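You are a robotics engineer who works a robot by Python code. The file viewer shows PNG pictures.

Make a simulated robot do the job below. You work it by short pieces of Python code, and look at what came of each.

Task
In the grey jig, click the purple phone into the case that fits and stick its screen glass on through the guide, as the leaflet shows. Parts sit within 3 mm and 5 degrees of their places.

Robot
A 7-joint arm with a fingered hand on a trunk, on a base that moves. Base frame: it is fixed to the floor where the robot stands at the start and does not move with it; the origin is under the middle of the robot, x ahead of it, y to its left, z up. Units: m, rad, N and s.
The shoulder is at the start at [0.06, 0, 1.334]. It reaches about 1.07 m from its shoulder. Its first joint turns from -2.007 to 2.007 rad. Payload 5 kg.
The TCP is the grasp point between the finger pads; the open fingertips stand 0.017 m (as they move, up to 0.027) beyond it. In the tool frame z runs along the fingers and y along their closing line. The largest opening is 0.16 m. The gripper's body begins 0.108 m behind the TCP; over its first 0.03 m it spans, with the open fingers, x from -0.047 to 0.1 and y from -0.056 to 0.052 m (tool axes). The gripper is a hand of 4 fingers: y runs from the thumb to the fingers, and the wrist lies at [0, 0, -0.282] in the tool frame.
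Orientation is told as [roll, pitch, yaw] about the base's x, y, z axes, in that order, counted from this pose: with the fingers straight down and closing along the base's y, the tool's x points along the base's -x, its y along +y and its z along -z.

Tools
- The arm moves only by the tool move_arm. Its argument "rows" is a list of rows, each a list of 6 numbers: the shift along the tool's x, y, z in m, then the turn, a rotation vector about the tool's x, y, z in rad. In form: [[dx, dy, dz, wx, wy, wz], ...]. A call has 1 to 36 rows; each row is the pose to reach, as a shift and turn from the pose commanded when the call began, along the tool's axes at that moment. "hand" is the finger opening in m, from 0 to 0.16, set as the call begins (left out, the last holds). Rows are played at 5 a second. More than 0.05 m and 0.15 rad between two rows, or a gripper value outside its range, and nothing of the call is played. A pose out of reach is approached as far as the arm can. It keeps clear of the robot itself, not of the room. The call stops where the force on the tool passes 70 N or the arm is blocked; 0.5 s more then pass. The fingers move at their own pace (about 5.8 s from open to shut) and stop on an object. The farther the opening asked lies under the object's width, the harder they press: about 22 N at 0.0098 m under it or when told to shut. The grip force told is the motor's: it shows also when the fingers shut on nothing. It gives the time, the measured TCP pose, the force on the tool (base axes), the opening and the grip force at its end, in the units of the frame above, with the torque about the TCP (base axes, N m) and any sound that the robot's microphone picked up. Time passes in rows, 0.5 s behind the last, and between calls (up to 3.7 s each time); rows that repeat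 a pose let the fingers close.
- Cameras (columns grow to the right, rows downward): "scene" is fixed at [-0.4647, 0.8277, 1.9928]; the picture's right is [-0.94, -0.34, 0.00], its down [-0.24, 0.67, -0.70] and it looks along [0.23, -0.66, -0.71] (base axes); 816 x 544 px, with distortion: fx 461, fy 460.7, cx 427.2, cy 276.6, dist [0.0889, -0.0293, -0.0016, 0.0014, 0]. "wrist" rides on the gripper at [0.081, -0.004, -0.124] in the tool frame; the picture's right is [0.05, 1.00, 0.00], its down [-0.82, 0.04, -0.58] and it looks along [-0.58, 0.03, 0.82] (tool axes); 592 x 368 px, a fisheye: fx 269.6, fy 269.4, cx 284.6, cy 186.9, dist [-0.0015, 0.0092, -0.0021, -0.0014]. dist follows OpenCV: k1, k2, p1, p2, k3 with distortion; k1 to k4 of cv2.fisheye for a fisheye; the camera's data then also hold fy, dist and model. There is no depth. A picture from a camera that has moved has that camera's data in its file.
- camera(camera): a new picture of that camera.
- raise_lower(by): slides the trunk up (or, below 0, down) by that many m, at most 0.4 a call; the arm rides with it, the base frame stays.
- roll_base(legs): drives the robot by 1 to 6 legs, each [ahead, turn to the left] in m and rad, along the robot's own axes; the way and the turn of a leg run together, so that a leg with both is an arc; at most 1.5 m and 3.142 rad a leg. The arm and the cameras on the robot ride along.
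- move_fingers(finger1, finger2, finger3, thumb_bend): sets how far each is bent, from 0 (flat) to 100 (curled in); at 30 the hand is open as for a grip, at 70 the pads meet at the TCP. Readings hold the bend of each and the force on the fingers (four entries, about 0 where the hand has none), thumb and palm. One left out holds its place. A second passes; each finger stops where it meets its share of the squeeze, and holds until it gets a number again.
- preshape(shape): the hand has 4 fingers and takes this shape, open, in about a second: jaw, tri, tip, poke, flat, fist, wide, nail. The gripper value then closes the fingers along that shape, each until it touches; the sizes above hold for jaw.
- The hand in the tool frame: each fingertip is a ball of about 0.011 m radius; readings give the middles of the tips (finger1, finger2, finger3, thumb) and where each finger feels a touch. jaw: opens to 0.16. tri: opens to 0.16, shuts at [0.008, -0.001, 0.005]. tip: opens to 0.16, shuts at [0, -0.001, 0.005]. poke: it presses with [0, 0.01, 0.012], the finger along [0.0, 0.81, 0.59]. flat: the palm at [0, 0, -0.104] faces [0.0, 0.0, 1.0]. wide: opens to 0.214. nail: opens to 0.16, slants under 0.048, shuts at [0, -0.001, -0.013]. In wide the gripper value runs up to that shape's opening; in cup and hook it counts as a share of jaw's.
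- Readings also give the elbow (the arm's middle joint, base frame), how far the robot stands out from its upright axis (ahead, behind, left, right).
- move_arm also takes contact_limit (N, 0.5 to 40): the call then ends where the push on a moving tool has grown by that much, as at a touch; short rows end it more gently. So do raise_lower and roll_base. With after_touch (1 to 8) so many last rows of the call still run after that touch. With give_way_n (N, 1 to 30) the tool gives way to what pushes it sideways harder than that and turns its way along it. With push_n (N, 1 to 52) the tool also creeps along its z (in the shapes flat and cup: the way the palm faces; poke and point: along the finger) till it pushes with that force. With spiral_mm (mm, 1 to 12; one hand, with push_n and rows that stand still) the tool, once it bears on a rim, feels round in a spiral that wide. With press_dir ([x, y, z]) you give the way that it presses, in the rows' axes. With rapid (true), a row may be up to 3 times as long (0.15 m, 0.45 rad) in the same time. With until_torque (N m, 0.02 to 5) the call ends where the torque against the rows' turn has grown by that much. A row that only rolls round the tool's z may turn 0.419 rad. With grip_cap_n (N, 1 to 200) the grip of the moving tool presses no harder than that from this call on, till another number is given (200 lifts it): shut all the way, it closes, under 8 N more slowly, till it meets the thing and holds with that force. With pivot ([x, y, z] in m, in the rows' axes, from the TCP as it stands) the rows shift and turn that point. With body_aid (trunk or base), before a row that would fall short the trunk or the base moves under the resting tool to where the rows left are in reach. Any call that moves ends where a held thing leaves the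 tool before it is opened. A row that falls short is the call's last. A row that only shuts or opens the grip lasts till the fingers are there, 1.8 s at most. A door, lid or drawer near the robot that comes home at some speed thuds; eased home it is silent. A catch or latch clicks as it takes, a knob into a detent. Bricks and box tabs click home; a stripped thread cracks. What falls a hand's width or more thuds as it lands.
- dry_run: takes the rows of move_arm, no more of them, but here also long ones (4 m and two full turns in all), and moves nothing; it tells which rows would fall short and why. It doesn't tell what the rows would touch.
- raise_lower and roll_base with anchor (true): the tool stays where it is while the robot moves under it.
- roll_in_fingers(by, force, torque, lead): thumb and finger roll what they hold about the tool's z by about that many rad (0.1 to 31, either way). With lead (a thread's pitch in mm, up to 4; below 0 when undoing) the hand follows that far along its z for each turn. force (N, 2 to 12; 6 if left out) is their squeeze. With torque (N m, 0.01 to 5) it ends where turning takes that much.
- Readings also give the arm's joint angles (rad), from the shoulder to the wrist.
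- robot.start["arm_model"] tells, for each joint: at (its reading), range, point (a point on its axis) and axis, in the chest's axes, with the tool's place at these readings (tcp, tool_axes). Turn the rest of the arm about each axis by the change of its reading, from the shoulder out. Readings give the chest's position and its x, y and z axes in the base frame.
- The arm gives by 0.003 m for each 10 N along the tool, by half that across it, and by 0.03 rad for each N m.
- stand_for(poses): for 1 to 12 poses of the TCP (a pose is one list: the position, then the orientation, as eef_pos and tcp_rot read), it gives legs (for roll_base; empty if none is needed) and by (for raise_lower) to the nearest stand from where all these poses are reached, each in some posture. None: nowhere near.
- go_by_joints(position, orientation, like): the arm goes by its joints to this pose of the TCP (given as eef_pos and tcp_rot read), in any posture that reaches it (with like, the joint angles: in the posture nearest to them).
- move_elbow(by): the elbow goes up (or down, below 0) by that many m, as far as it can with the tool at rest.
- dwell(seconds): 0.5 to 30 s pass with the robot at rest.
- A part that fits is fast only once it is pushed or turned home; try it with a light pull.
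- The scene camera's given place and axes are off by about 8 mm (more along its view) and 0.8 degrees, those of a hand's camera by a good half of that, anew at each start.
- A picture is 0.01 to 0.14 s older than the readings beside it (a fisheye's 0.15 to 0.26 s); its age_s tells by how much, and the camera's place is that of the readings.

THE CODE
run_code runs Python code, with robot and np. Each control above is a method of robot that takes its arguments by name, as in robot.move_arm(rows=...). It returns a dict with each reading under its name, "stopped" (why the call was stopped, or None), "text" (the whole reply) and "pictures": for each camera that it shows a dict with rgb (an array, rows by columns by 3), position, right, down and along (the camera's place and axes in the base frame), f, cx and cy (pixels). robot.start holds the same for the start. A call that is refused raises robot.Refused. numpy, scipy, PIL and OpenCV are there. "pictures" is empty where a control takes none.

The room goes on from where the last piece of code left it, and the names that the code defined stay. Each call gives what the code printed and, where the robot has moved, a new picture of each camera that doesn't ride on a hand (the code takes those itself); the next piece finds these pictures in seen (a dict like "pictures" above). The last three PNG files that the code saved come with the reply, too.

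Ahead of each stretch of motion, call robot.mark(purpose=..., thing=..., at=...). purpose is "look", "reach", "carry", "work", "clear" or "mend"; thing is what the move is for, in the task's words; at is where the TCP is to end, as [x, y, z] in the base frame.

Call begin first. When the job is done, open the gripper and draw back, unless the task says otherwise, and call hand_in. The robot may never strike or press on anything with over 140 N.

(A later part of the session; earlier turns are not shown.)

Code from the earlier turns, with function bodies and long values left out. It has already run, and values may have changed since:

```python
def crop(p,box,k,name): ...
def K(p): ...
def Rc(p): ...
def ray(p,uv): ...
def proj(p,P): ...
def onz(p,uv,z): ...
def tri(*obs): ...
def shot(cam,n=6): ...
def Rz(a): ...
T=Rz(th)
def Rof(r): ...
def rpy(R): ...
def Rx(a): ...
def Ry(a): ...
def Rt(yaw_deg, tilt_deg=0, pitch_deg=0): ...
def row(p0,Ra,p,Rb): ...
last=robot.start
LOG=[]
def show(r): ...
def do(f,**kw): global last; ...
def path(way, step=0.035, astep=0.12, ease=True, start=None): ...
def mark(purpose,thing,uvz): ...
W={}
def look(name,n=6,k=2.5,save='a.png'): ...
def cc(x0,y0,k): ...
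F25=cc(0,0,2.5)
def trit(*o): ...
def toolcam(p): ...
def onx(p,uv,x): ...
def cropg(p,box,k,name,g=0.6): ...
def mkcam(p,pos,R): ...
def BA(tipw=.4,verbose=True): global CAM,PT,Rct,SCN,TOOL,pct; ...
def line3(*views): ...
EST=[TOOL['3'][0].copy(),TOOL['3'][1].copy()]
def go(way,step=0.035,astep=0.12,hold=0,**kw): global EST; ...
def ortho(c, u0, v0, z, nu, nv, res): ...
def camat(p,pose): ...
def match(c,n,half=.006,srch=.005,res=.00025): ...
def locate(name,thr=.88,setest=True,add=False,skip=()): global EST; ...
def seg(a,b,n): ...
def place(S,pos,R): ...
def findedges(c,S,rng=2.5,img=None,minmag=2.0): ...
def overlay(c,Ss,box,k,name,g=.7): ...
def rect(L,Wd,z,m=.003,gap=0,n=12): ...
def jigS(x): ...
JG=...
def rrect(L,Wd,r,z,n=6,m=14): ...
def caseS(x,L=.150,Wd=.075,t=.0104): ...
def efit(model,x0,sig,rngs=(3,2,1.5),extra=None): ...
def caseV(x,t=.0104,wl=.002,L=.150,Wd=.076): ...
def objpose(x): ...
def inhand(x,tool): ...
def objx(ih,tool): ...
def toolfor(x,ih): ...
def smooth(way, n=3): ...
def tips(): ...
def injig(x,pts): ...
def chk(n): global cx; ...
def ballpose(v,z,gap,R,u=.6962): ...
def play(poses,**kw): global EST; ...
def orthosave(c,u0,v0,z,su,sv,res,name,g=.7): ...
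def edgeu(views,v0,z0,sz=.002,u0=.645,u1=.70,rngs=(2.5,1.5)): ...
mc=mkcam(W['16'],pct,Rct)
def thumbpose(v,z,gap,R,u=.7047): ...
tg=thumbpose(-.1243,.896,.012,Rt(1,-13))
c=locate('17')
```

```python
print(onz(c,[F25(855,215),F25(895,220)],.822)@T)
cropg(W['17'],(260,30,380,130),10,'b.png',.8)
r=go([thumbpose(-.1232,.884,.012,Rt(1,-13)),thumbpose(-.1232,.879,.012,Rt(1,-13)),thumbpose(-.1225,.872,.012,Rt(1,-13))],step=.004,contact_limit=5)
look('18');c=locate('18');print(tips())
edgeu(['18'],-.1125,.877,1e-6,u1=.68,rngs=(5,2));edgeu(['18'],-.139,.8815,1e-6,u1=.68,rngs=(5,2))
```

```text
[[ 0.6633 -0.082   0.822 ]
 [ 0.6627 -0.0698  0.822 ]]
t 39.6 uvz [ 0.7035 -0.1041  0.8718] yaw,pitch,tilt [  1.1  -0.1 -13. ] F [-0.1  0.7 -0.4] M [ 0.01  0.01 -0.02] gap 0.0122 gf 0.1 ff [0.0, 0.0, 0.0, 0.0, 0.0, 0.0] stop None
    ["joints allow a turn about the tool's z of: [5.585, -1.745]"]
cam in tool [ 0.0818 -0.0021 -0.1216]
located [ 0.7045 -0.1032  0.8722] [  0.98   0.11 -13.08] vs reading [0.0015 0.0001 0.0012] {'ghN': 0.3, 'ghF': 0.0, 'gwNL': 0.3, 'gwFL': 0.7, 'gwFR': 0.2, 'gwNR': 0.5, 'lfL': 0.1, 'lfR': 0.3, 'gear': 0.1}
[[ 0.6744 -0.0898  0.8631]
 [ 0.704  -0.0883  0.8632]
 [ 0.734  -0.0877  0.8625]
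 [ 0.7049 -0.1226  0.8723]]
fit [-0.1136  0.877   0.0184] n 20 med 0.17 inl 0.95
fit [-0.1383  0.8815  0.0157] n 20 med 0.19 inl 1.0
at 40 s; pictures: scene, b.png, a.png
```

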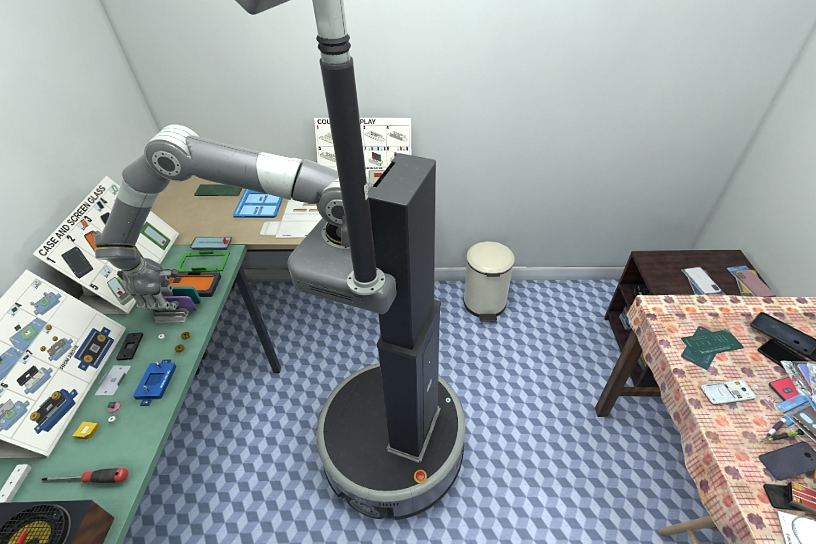

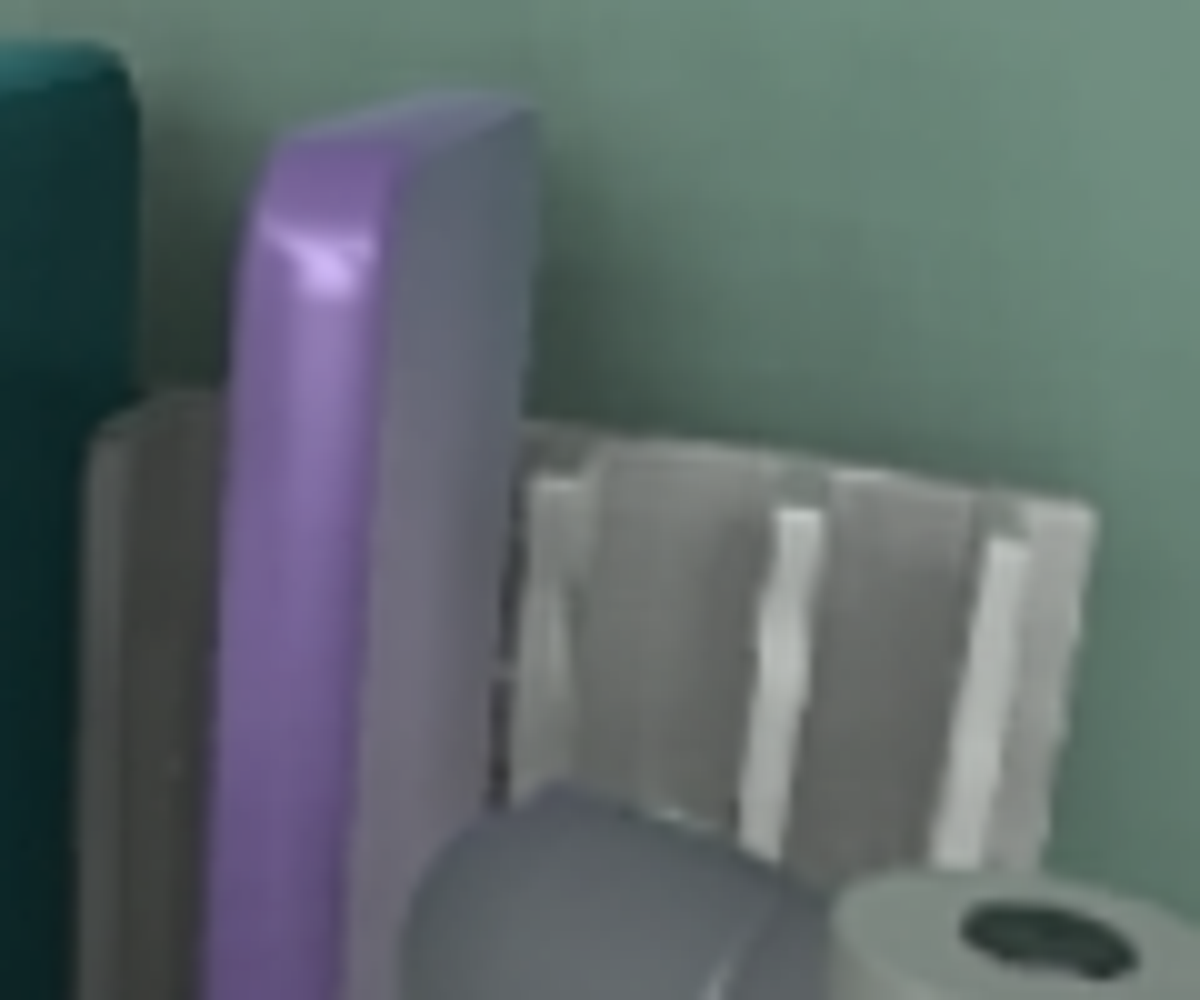

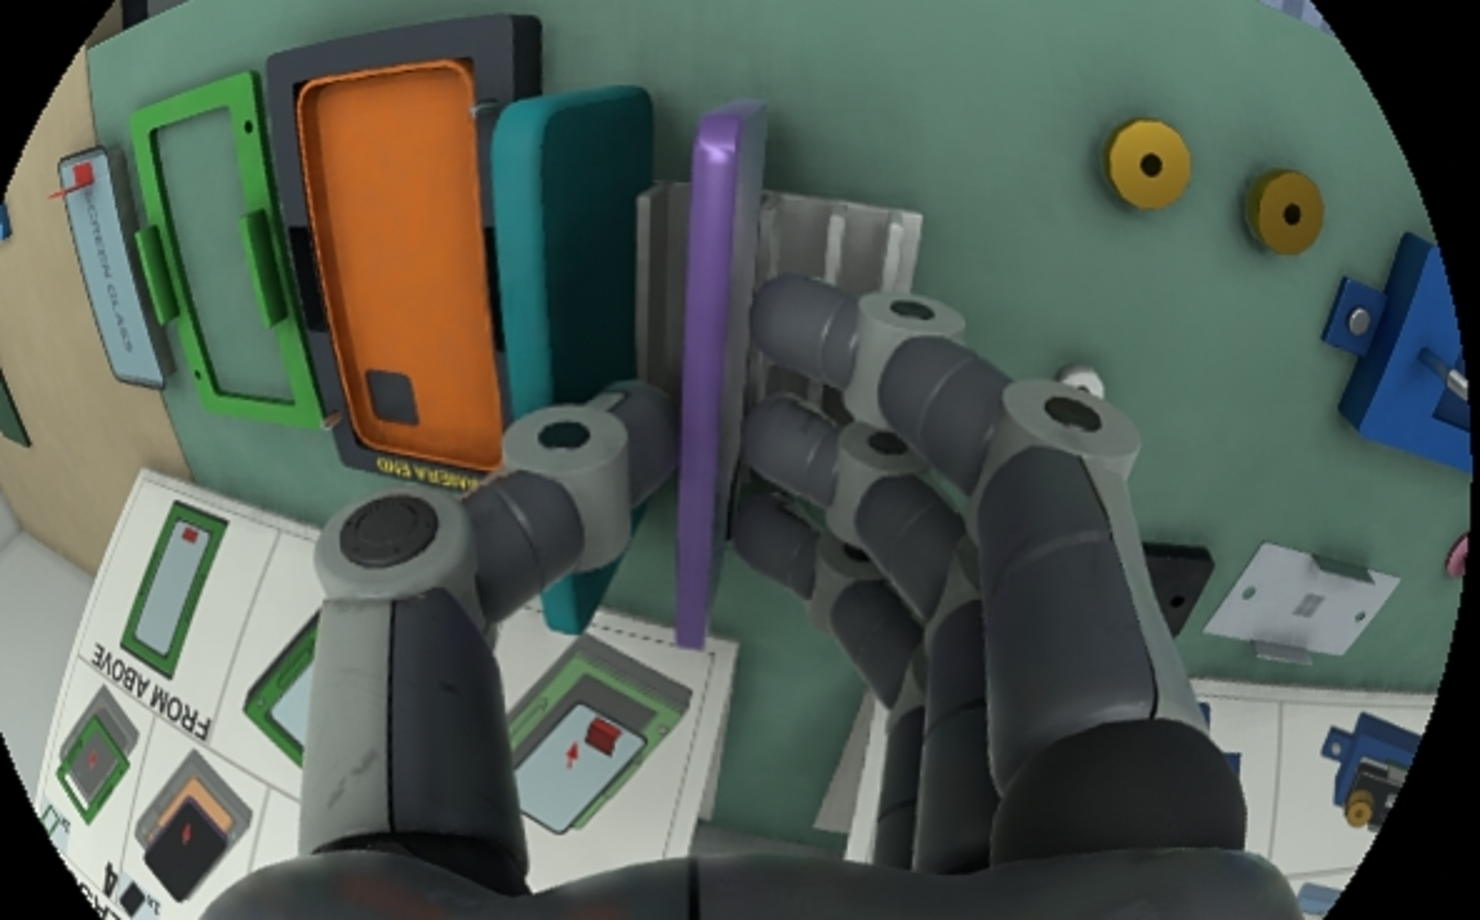

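```python
r=go([thumbpose(-.1210,.8695,.012,Rt(1,-6))],step=.003,astep=.05,contact_limit=5)
if r['stopped'] is None:
    p=EST[0]@T
    play([(p+[0,-.002,0],EST[1])]+[(p+[0,-.0035,0],EST[1])]*3,hand=0.0,grip_cap_n=14)
look('19');c=locate('19');print(tips())
edgeu(['19'],-.1115,.877,1e-6,u1=.68,rngs=(5,2));edgeu(['19'],-.139,.8815,1e-6,u1=.68,rngs=(5,2))
```

```text
t 40.8 uvz [ 0.7028 -0.1021  0.8706] yaw,pitch,tilt [ 1.4 -0.3 -6.2] F [-0.3 -1.3 -0.5] M [ 0.    0.01 -0.02] gap 0.0113 gf 0.0 ff [0.0, 0.0, 0.0, 0.0, 0.7, 0.0] stop None
    ['touch: [-, -, -, [-0.0002, -0.007, 0.0041]]', "joints allow a turn about the tool's z of: [5.585, -1.571]"]
t 42.1 uvz [ 0.7035 -0.1064  0.8701] yaw,pitch,tilt [ 1.5 -0.2 -6.2] F [-0.1  1.1 -0.9] M [0.07 0.04 0.  ] gap 0.0039 gf 14.1 ff [4.6, 3.9, 4.4, 0.1, 12.4, 0.1] stop None
    ['mean force: [-0.14, 0.23, 0.11]', 'touch: [[0.0302, 0.0024, 0.0065], [0.0, 0.0016, 0.0069], [-0.0299, 0.0006, 0.0072], [-0.0002, -0.0065, 0.0032]]', "joints allow a turn about the tool's z of: [5.76, -1.571]"]
cam in tool [ 0.0817 -0.0037 -0.1221]
located [ 0.7044 -0.1062  0.8705] [ 1.31 -0.2  -6.14] vs reading [0.0012 0.0001 0.0007] {'nFR': 0.7, 'nNR': 0.7, 'ghN': 0.4, 'ghF': 0.2, 'gwNL': 0.0, 'gwFL': 0.6, 'gwFR': 0.0, 'gwNR': 0.3, 'lfL': 0.3, 'lfR': 0.3, 'gear': 0.1, 'wgear': 0.3}
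[[ 0.6741 -0.0967  0.8632]
 [ 0.7034 -0.0977  0.8633]
 [ 0.7334 -0.0964  0.8626]
 [ 0.7052 -0.1231  0.8685]]
fit [-0.1127  0.877   0.014 ] n 20 med 0.3 inl 0.8
fit [-0.1399  0.8815  0.0175] n 8 med 0.51 inl 0.62
at 42 s; pictures: scene, a.png
```

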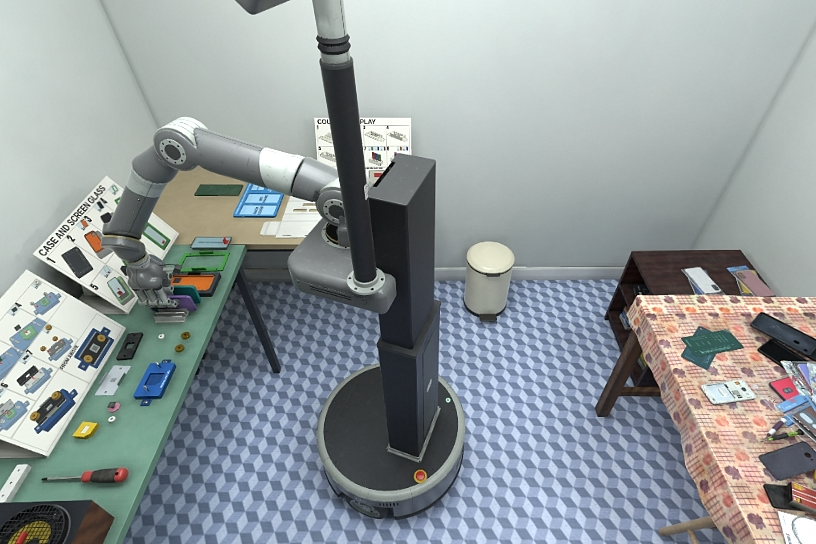

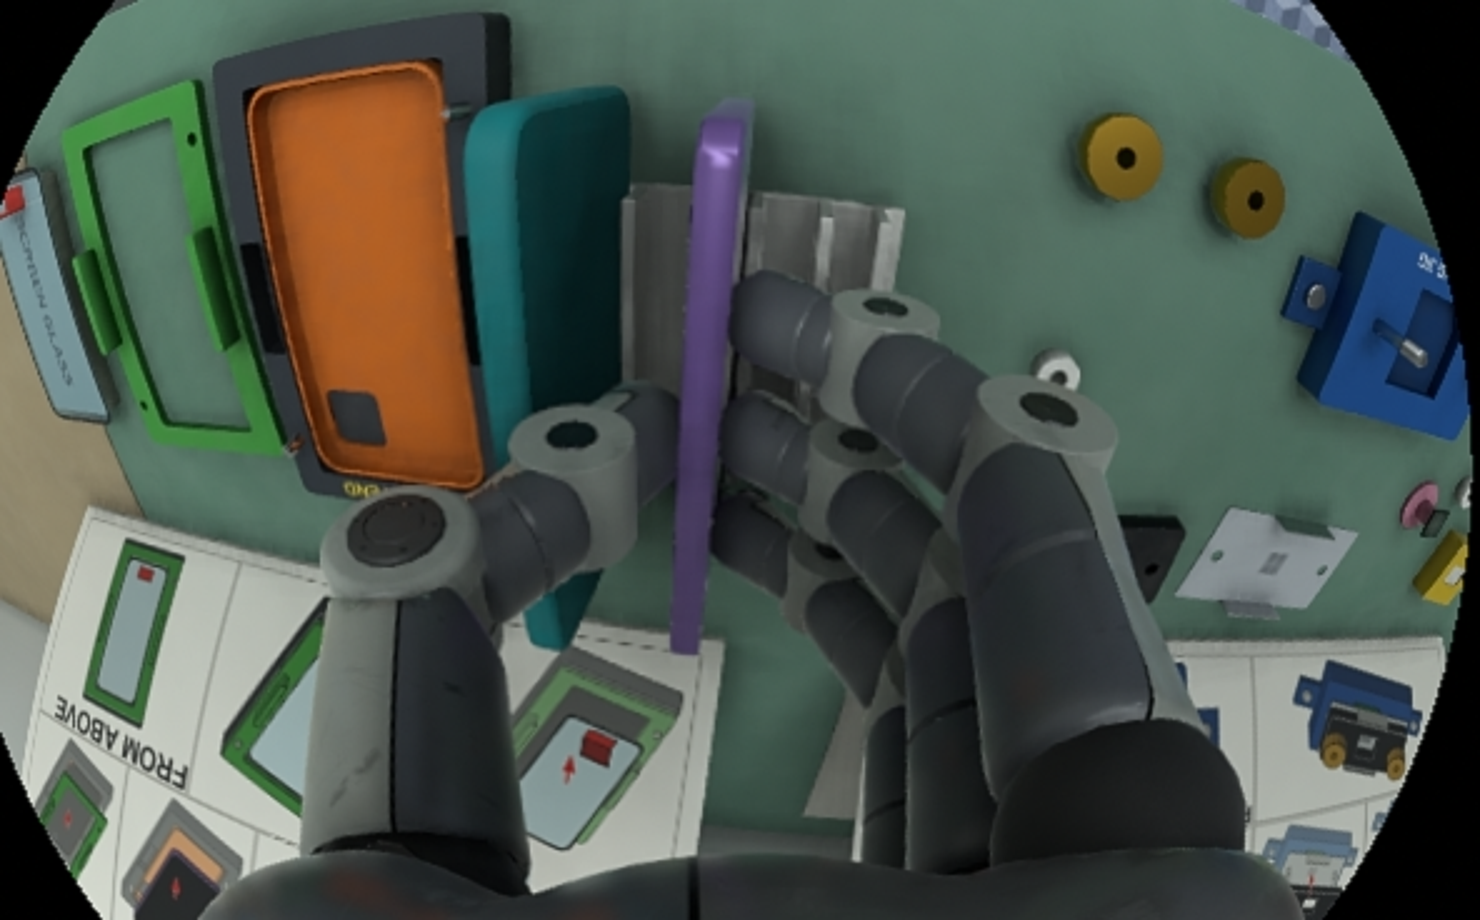

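```python
p=EST[0]@T
mark('carry','the purple phone',[.703,-.112,.962])
go([(p+[0,.0004,.012],Rt(1.2,-3)),(p+[0,.0008,.04],Rt(1.2,-3)),([.704,-.106,.945],Rt(1.2,-3)),([.703,-.112,.962],Rt(1.2,-5))],step=.010,astep=.05)
print(last['fingertips'])
look('20');c=locate('20');print(tips())
```

```text
t 44.6 uvz [ 0.7017 -0.1114  0.9607] yaw,pitch,tilt [ 1.4  0.1 -4.8] F [-1.5 -0.  -1.4] M [-0.02 -0.    0.02] gap 0.0031 gf 14.0 ff [5.0, 3.8, 4.8, 0.0, 13.3, 0.1] stop None
    ['touch: [[0.0298, 0.0021, 0.0061], [-0.0002, 0.0024, 0.0062], [-0.0301, 0.0012, 0.0064], [0.0005, -0.0071, 0.0042]]', "joints allow a turn about the tool's z of: [5.934, -1.571]"]
[[0.0301, 0.0107, 0.0071], [0.0008, 0.0092, 0.0062], [-0.0292, 0.0099, 0.0069], [-0.0004, -0.0166, 0.0038]]
cam in tool [ 0.0828 -0.004  -0.1224]
located [ 0.7017 -0.1106  0.9587] [ 1.35  0.04 -4.57] vs reading [ 0.001   0.0007 -0.0018] {'nFR': 0.1, 'nNR': 0.4, 'ghN': 0.1, 'ghF': 0.0, 'gwNL': 0.2, 'gwFL': 0.4, 'gwFR': 0.4, 'gwNR': 0.2, 'lfR': 0.2, 'gear': 0.3}
[[ 0.6714 -0.1012  0.9509]
 [ 0.7007 -0.102   0.9518]
 [ 0.7307 -0.1006  0.951 ]
 [ 0.7025 -0.1275  0.9563]]
at 45 s; pictures: scene, a.png
```

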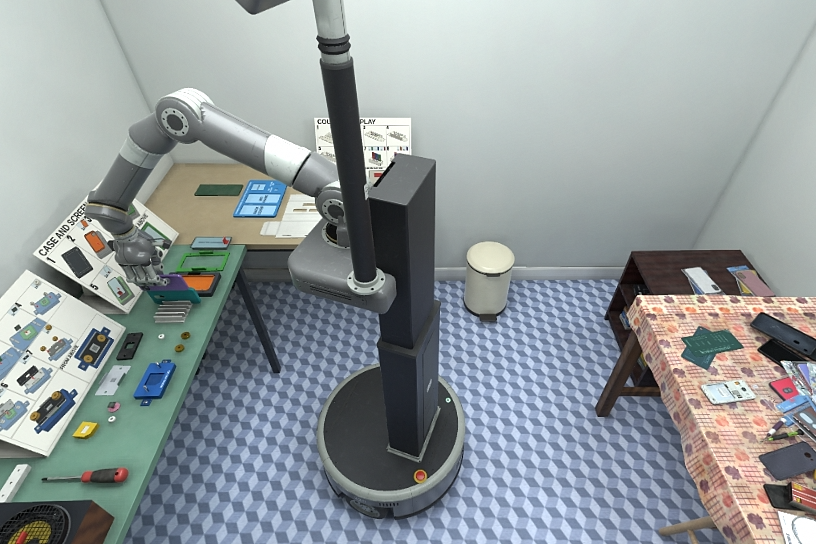

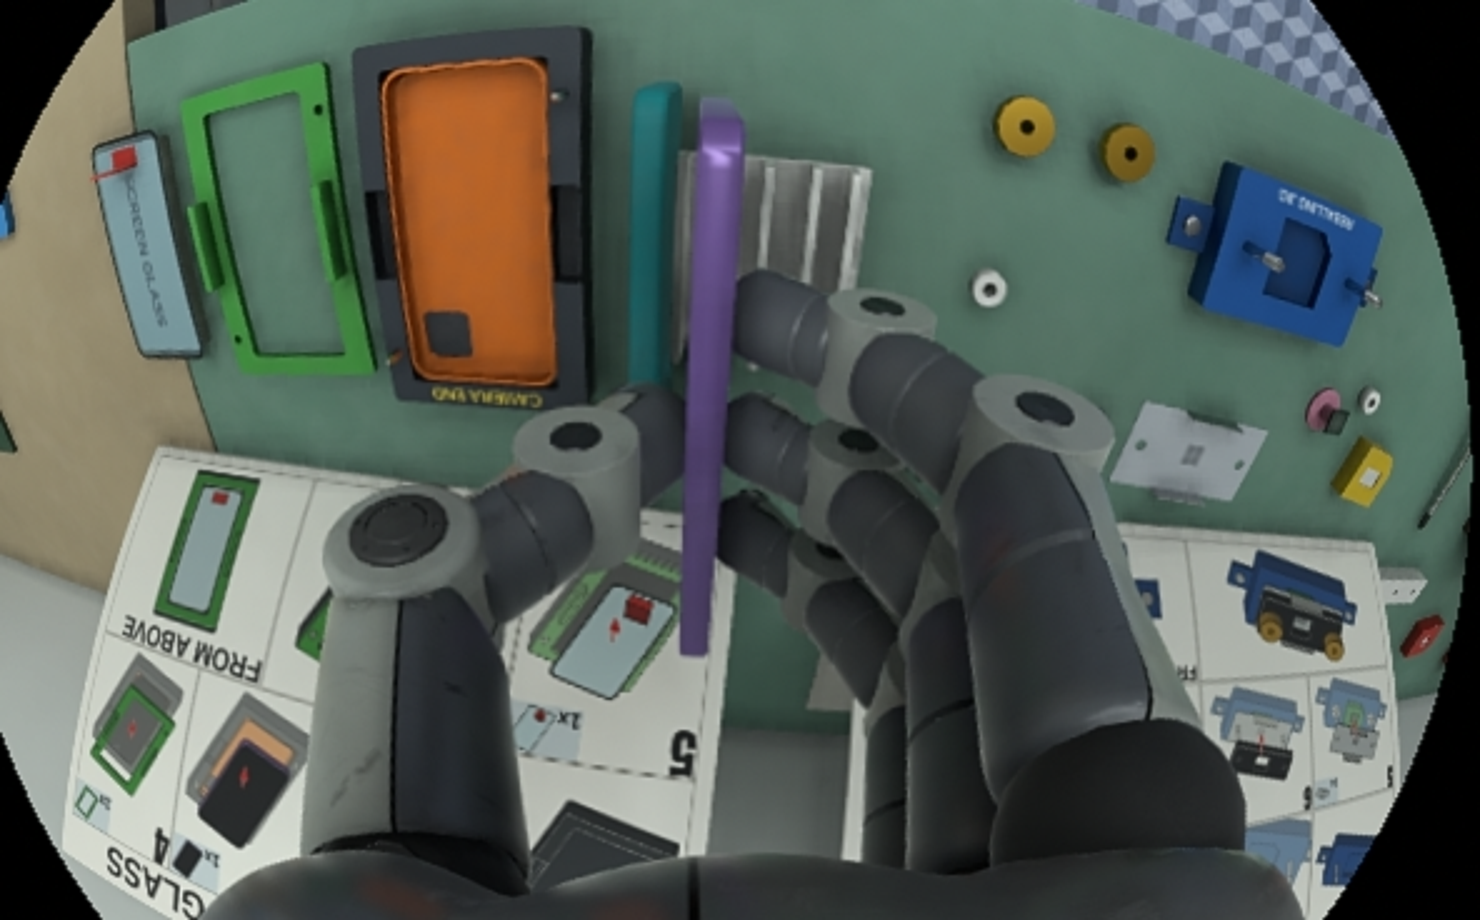

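```python
def sil_end(c,x,end,top,L,Wd,t,r=.008,n=5):
    # silhouette line on a rounded corner
    p,R=objpose(x); cam=R.T@(c['position']-p); ce=np.array([end*(L/2-r),-r if top else -Wd+r])
    d=cam[:2]-ce; D=np.linalg.norm(d); a=np.arctan2(d[1],d[0]); b=np.arccos(r/D)
    cands=[np.array([np.cos(a+s*b),np.sin(a+s*b)]) for s in(1,-1)]; nn=max(cands,key=lambda q:q[0]*end); q=ce+r*nn
    return seg([q[0],q[1],.002],[q[0],q[1],t-.002],n)
def phoneV(c,x,L=.1455,Wd=.0712,t=.008,back=True):
    R=Rz(x[5])@Ry(x[4])@Rx(x[3]); a=L/2
    S=[seg([-a+.012,-.0008,t],[a-.012,-.0008,t],24),sil_end(c,x,1,True,L,Wd,t),sil_end(c,x,-1,False,L,Wd,t)]
    if back: S+=[seg([-a+.012,-.0008,0],[a-.012,-.0008,0],24)]
    return place(np.vstack(S),x[:3],R)
def m(x):
    R=Rz(x[5])@Ry(x[4])@Rx(x[3]);a=x[6]/2;t=.008
    o=[(CAM['17'],phoneV(CAM['17'],x,x[6],back=False))]
    o+=[(CAM['2'],place(np.vstack([sil_end(CAM['2'],x,e,True,x[6],.0712,t) for e in(1,-1)]+[seg([-a+.012,-.0005,.0005],[a-.012,-.0005,.0005],14)]),x[:3],R))]
    for v in ('7','16'): o+=[(CAM[v],place(seg([-a+.012,-.0005,.0005],[0,-.0005,.0005],10),x[:3],R))]
    return o
px=efit(m,[.7047,-.1072,.877,np.pi/2,0,.017,.1455],[.002,.002,.002,1e-5,1e-5,.005,.002])
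overlay(CAM['17'],[m(px)[0][1]],(240,20,340,250),5,'a.png')
px19=efit(lambda x:[(CAM['19'],phoneV(CAM['19'],x,px[6],back=False))],px[:6]+[0,.002,0,-.03,0,0],[.002,.002,.0003,.005,.02,.02])
IH=inhand(px19,TOOL['19']);print(IH)
x0=objx(IH,TOOL['20']);x0[3]=np.radians(85)
px20=efit(lambda x:[(CAM['20'],phoneV(CAM['20'],x,px[6]))],x0,[.001,.002,.0003,.01,.02,.02],rngs=(5,3,1.5))
print(inhand(px20,TOOL['20']))
overlay(CAM['20'],[phoneV(CAM['20'],px20,px[6])],(240,20,340,280),5,'b.png')
cropg(W['20'],(255,25,320,90),14,'c.png',.8)
```

```text
fit [ 0.7045 -0.1065  0.8792  1.5708 -0.      0.0186  0.1451] n 73 med 0.24 inl 0.81
fit [ 0.7045 -0.105   0.8791  1.5408  0.0096 -0.0004] n 34 med 0.12 inl 0.94
(array([-0.0001,  0.0002, -0.0087]), array([[-0.9997, -0.0112,  0.0232],
       [-0.0223, -0.0775, -0.9967],
       [ 0.013 , -0.9969,  0.0772]]))
fit [ 0.7022 -0.1081  0.9673  1.4843  0.0195  0.0195] n 56 med 0.2 inl 0.91
(array([-0.0005,  0.0019, -0.0087]), array([[-0.9998, -0.0172,  0.0024],
       [-0.0025,  0.0067, -1.    ],
       [ 0.0171, -0.9998, -0.0067]]))
at 45 s; pictures: a.png, b.png, c.png
```

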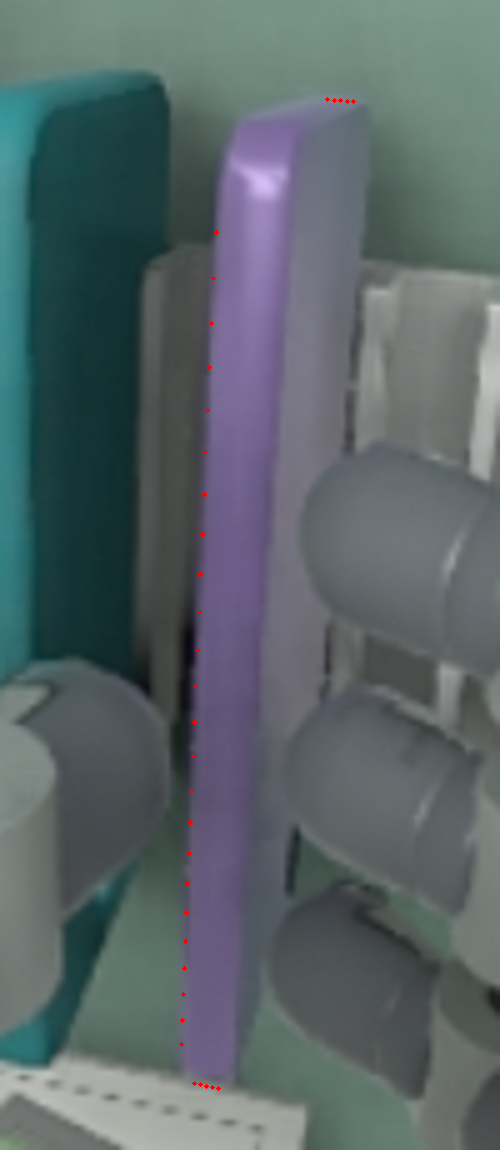

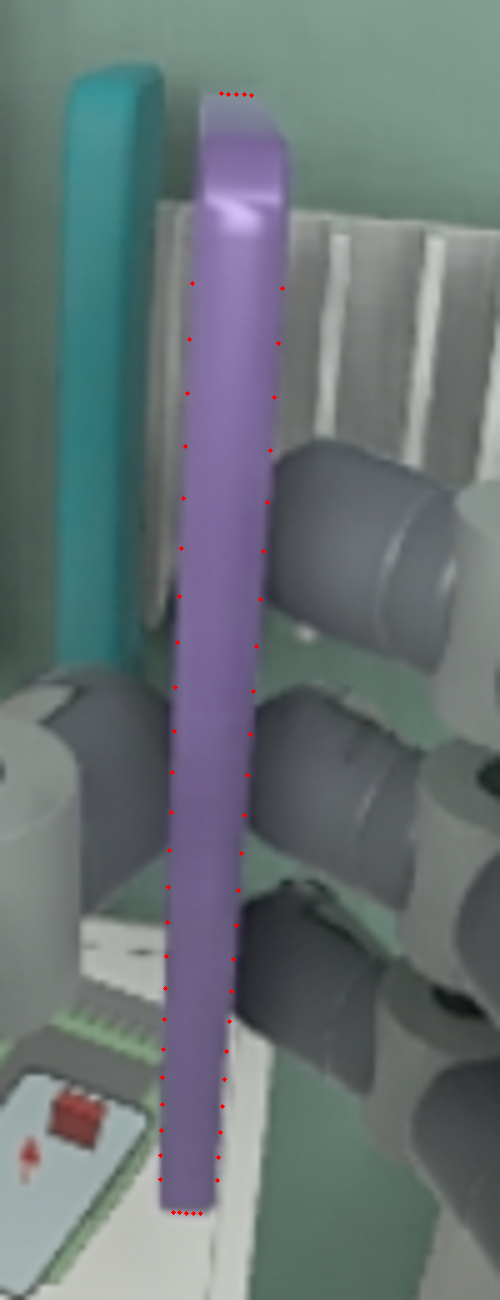

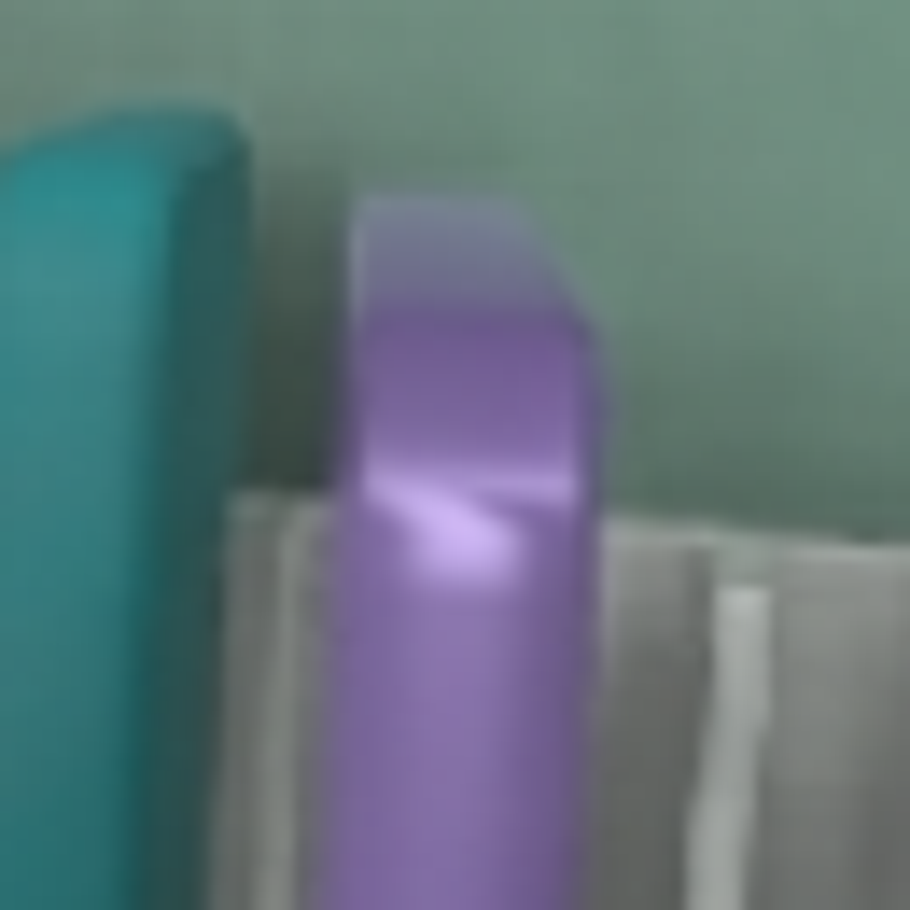

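```python
edgeu(['20'],-.1464,.8815,1e-6,u1=.70,rngs=(5,2))
PL=.1452
def phoneN(c,x):   # near lower corner and long edges only
    R=Rz(x[5])@Ry(x[4])@Rx(x[3]); a=PL/2;t=.008
    return place(np.vstack([seg([-a+.012,-.0008,t],[a-.012,-.0008,t],24),seg([-a+.012,-.0008,0],[a-.012,-.0008,0],24),sil_end(c,x,-1,False,PL,.0712,t)]),x[:3],R)
x0=px20.copy();x0[4]=.010;x0[2]-=.0007
px20=efit(lambda x:[(CAM['20'],phoneV(CAM['20'],x,PL))],x0,[.001,.002,.001,.003,.001,.02],rngs=(2,1.5))
IH=inhand(px20,TOOL['20']);print(IH)
def phonegoal(thd,dv=0,dz=0,du=0):
    t=np.radians(thd); loc=np.array([du,-.0359+.008*np.sin(t)+.0712*np.cos(t)+dv,-.0083+.0712*np.sin(t)+dz])
    return np.r_[JG[:3]+Rz(JG[3])@loc,t,0,.0175]
tgt=toolfor(phonegoal(64,.003,.012,-.0005),IH);print(tgt[0])
mark('carry','the purple phone',tgt[0]-[0,.003,.012])
go(smooth([([.699,-.165,.962],Rt(1,-13)),([.696,-.22,.925],tgt[1]),tgt]),step=.014)
def chkp(n):
    global px
    look(n,save='a.png');c=locate(n)
    x0=objx(IH,TOOL[n]);print(x0)
    px=efit(lambda x:[(c,phoneV(c,x,PL))],x0,[.0005,.002,.0005,.02,.02,.02],rngs=(4,2,1.5))
    j=efit(lambda x:[(c,jigS(np.r_[x,JG[4:]]))],JG[:4],[.002,.002,.002,.01])
    overlay(c,[phoneV(c,px,PL),jigS(JG)],(245,10,365,130),10,'b.png')
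    print(injig(px,[[-PL/2,-.0712,0],[PL/2,-.0712,0],[-PL/2,0,0],[PL/2,0,0]]));print(tips())
chkp('21')
```

```text
fit [-0.1447  0.8815  0.0132] n 20 med 0.23 inl 1.0
fit [ 0.7017 -0.108   0.9669  1.4844  0.0101  0.0198] n 57 med 0.25 inl 0.93
(array([-0.0001,  0.0019, -0.0084]), array([[-1.    , -0.0077,  0.003 ],
       [-0.003 ,  0.0066, -1.    ],
       [ 0.0077, -0.9999, -0.0067]]))
[ 0.696  -0.2296  0.8813]
t 47.7 uvz [ 0.6963 -0.232   0.8846] yaw,pitch,tilt [  0.9  -0.8 -26.2] F [ 0.2  0.5 -1.3] M [ 0.02  0.02 -0.01] gap 0.0034 gf 14.3 ff [5.4, 3.6, 5.3, 0.0, 13.5, 0.0] stop None
    ['touch: [[0.0304, 0.0013, 0.006], [-0.0003, 0.0022, 0.0062], [-0.0296, 0.0002, 0.0068], [0.0002, -0.0075, 0.0039]]', "joints allow a turn about the tool's z of: [5.585, -1.745]"]
cam in tool [ 0.0815 -0.0037 -0.1237]
located [ 0.6971 -0.2319  0.8849] [  0.7   -0.68 -26.12] vs reading [ 0.0011 -0.0003 -0.    ] {'nNL': 0.5, 'nFR': 0.5, 'nNR': 0.6, 'ghN': 0.2, 'ghF': 0.3, 'gwNL': 0.4, 'gwFR': 0.1, 'gwNR': 0.4, 'lfR': 0.2, 'wgear': 0.1}
[ 0.6971 -0.2265  0.8915  1.1081  0.0003  0.0101]
fit [ 0.6971 -0.2265  0.8923  1.1062  0.0007  0.0094] n 55 med 0.25 inl 0.91
fit [ 0.6967 -0.2302  0.819   0.0153] n 83 med 0.47 inl 0.61
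[[-0.0723 -0.0281  0.0084]
 [ 0.0729 -0.0291  0.0083]
 [-0.072   0.0038  0.072 ]
 [ 0.0732  0.0028  0.0719]]
[[ 0.6663 -0.2261  0.8747]
 [ 0.6963 -0.2264  0.8752]
 [ 0.7263 -0.2256  0.8745]
 [ 0.6978 -0.2485  0.8888]]
at 48 s; pictures: scene, a.png, b.png
```

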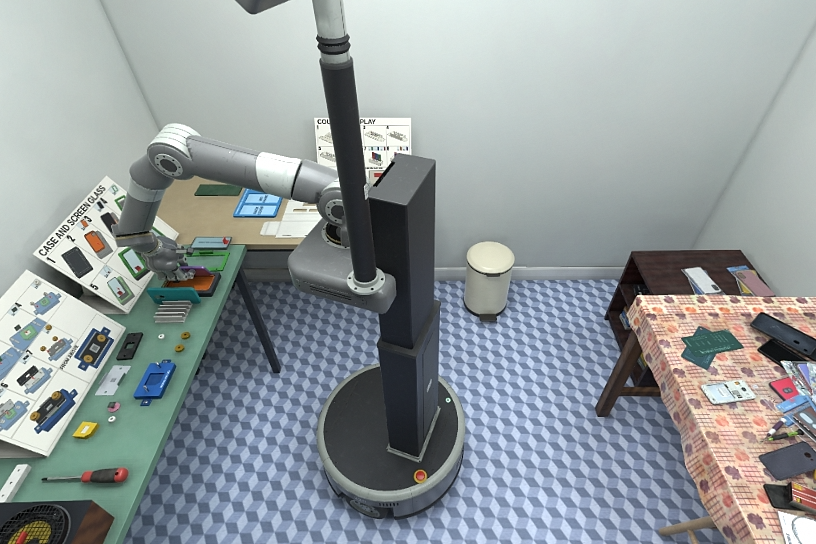

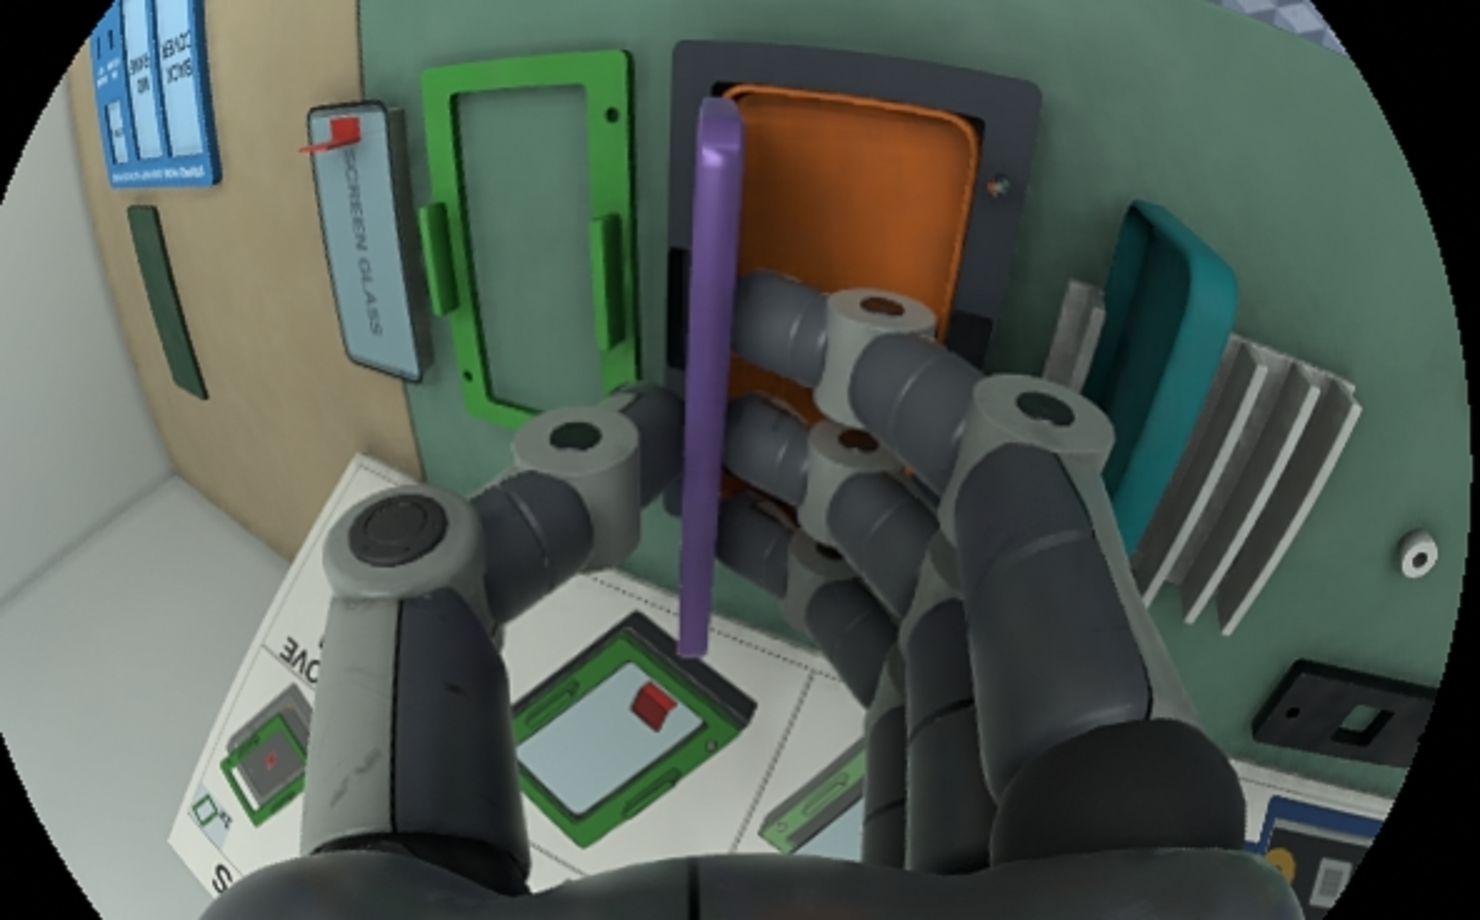

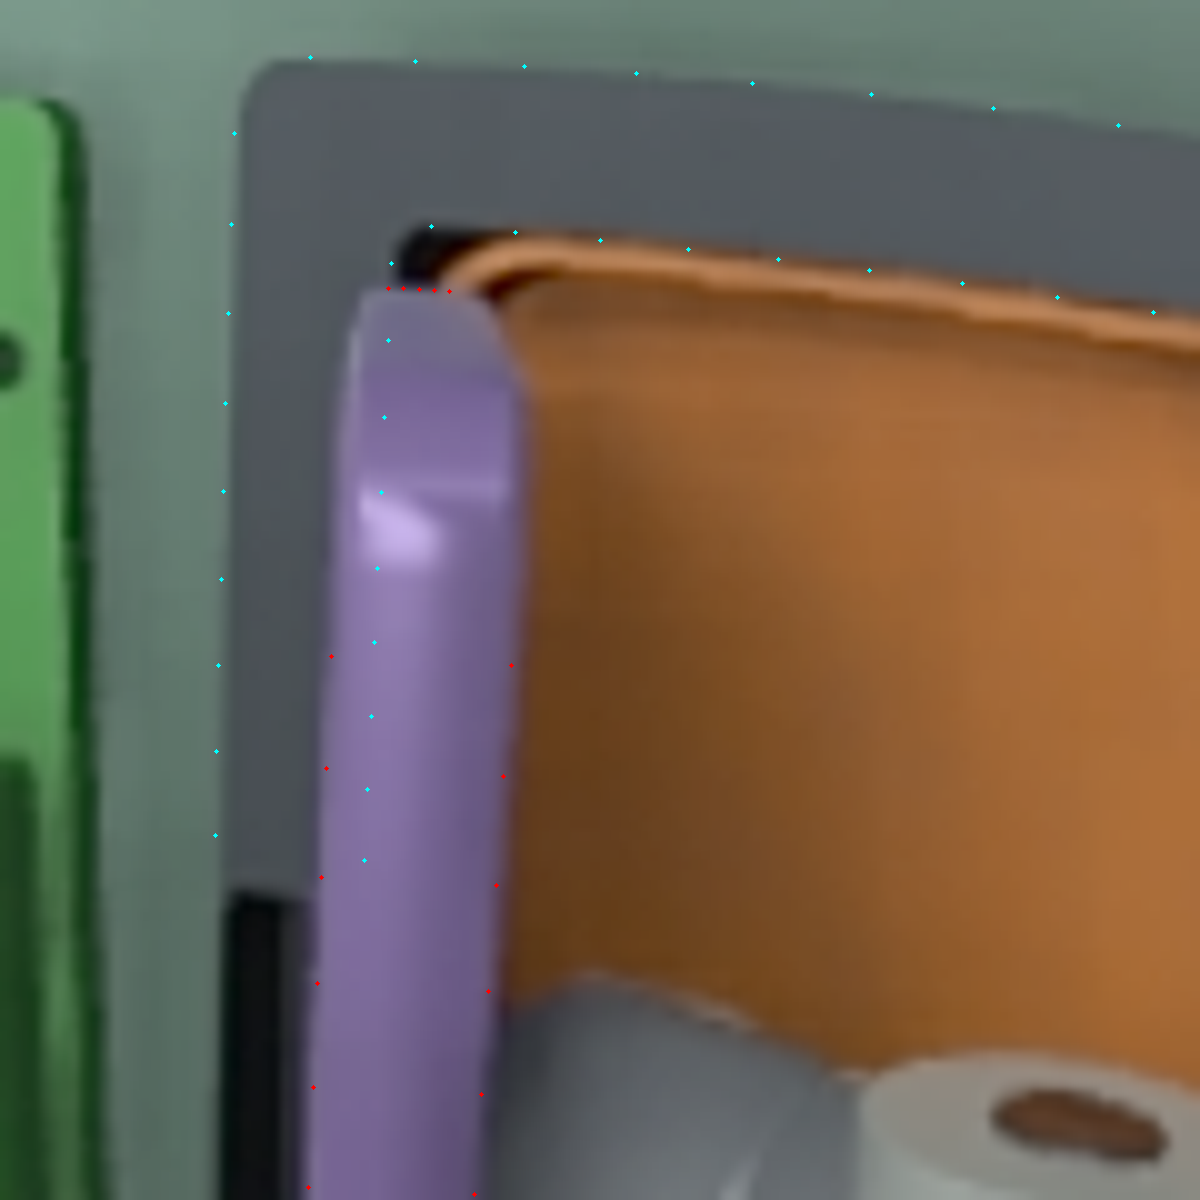

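```python
IH=inhand(px,TOOL['21'])
tgt=toolfor(phonegoal(63.5,.002,.0055,-.0006),IH);print(tgt[0])
go([tgt],step=.004,contact_limit=3)
chkp('22')
```

```text
[ 0.6959 -0.2302  0.8738]
t 48.9 uvz [ 0.6943 -0.2296  0.8736] yaw,pitch,tilt [  1.3  -1.  -25.9] F [-0.4  0.  -2.3] M [ 0.03  0.01 -0.01] gap 0.0034 gf 13.6 ff [6.0, 3.4, 5.5, 0.0, 14.2, 0.0] stop None
    ['touch: [[0.0293, 0.0023, 0.0057], [0.0007, 0.0026, 0.006], [-0.0304, 0.0013, 0.0065], [-0.0003, -0.0078, 0.0039]]', "joints allow a turn about the tool's z of: [5.585, -1.745]"]
cam in tool [ 0.0817 -0.0053 -0.1232]
located [ 0.6964 -0.2306  0.8749] [  1.16  -0.98 -26.08] vs reading [ 0.0024 -0.0005  0.0008] {'nNL': 1.1, 'nFR': 0.3, 'nNR': 0.4, 'ghN': 0.2, 'ghF': 0.1, 'gwNL': 0.4, 'gwFR': 0.1, 'gwNR': 0.4, 'lfR': 0.0, 'wgear': 0.1}
[ 0.6962 -0.2252  0.8823  1.1067 -0.0005  0.019 ]
fit [ 0.696  -0.2251  0.8828  1.1043  0.0209  0.0134] n 56 med 0.2 inl 0.84
fit [ 0.6968 -0.229   0.819   0.0274] n 89 med 0.48 inl 0.55
[[-0.0744 -0.0271  0.0005]
 [ 0.0708 -0.0276 -0.0026]
 [-0.073   0.005   0.0641]
 [ 0.0722  0.0045  0.061 ]]
[[ 0.6655 -0.2251  0.8647]
 [ 0.6955 -0.2251  0.8653]
 [ 0.7255 -0.224   0.8645]
 [ 0.6972 -0.2472  0.8788]]
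at 49 s; pictures: scene, a.png, b.png
```

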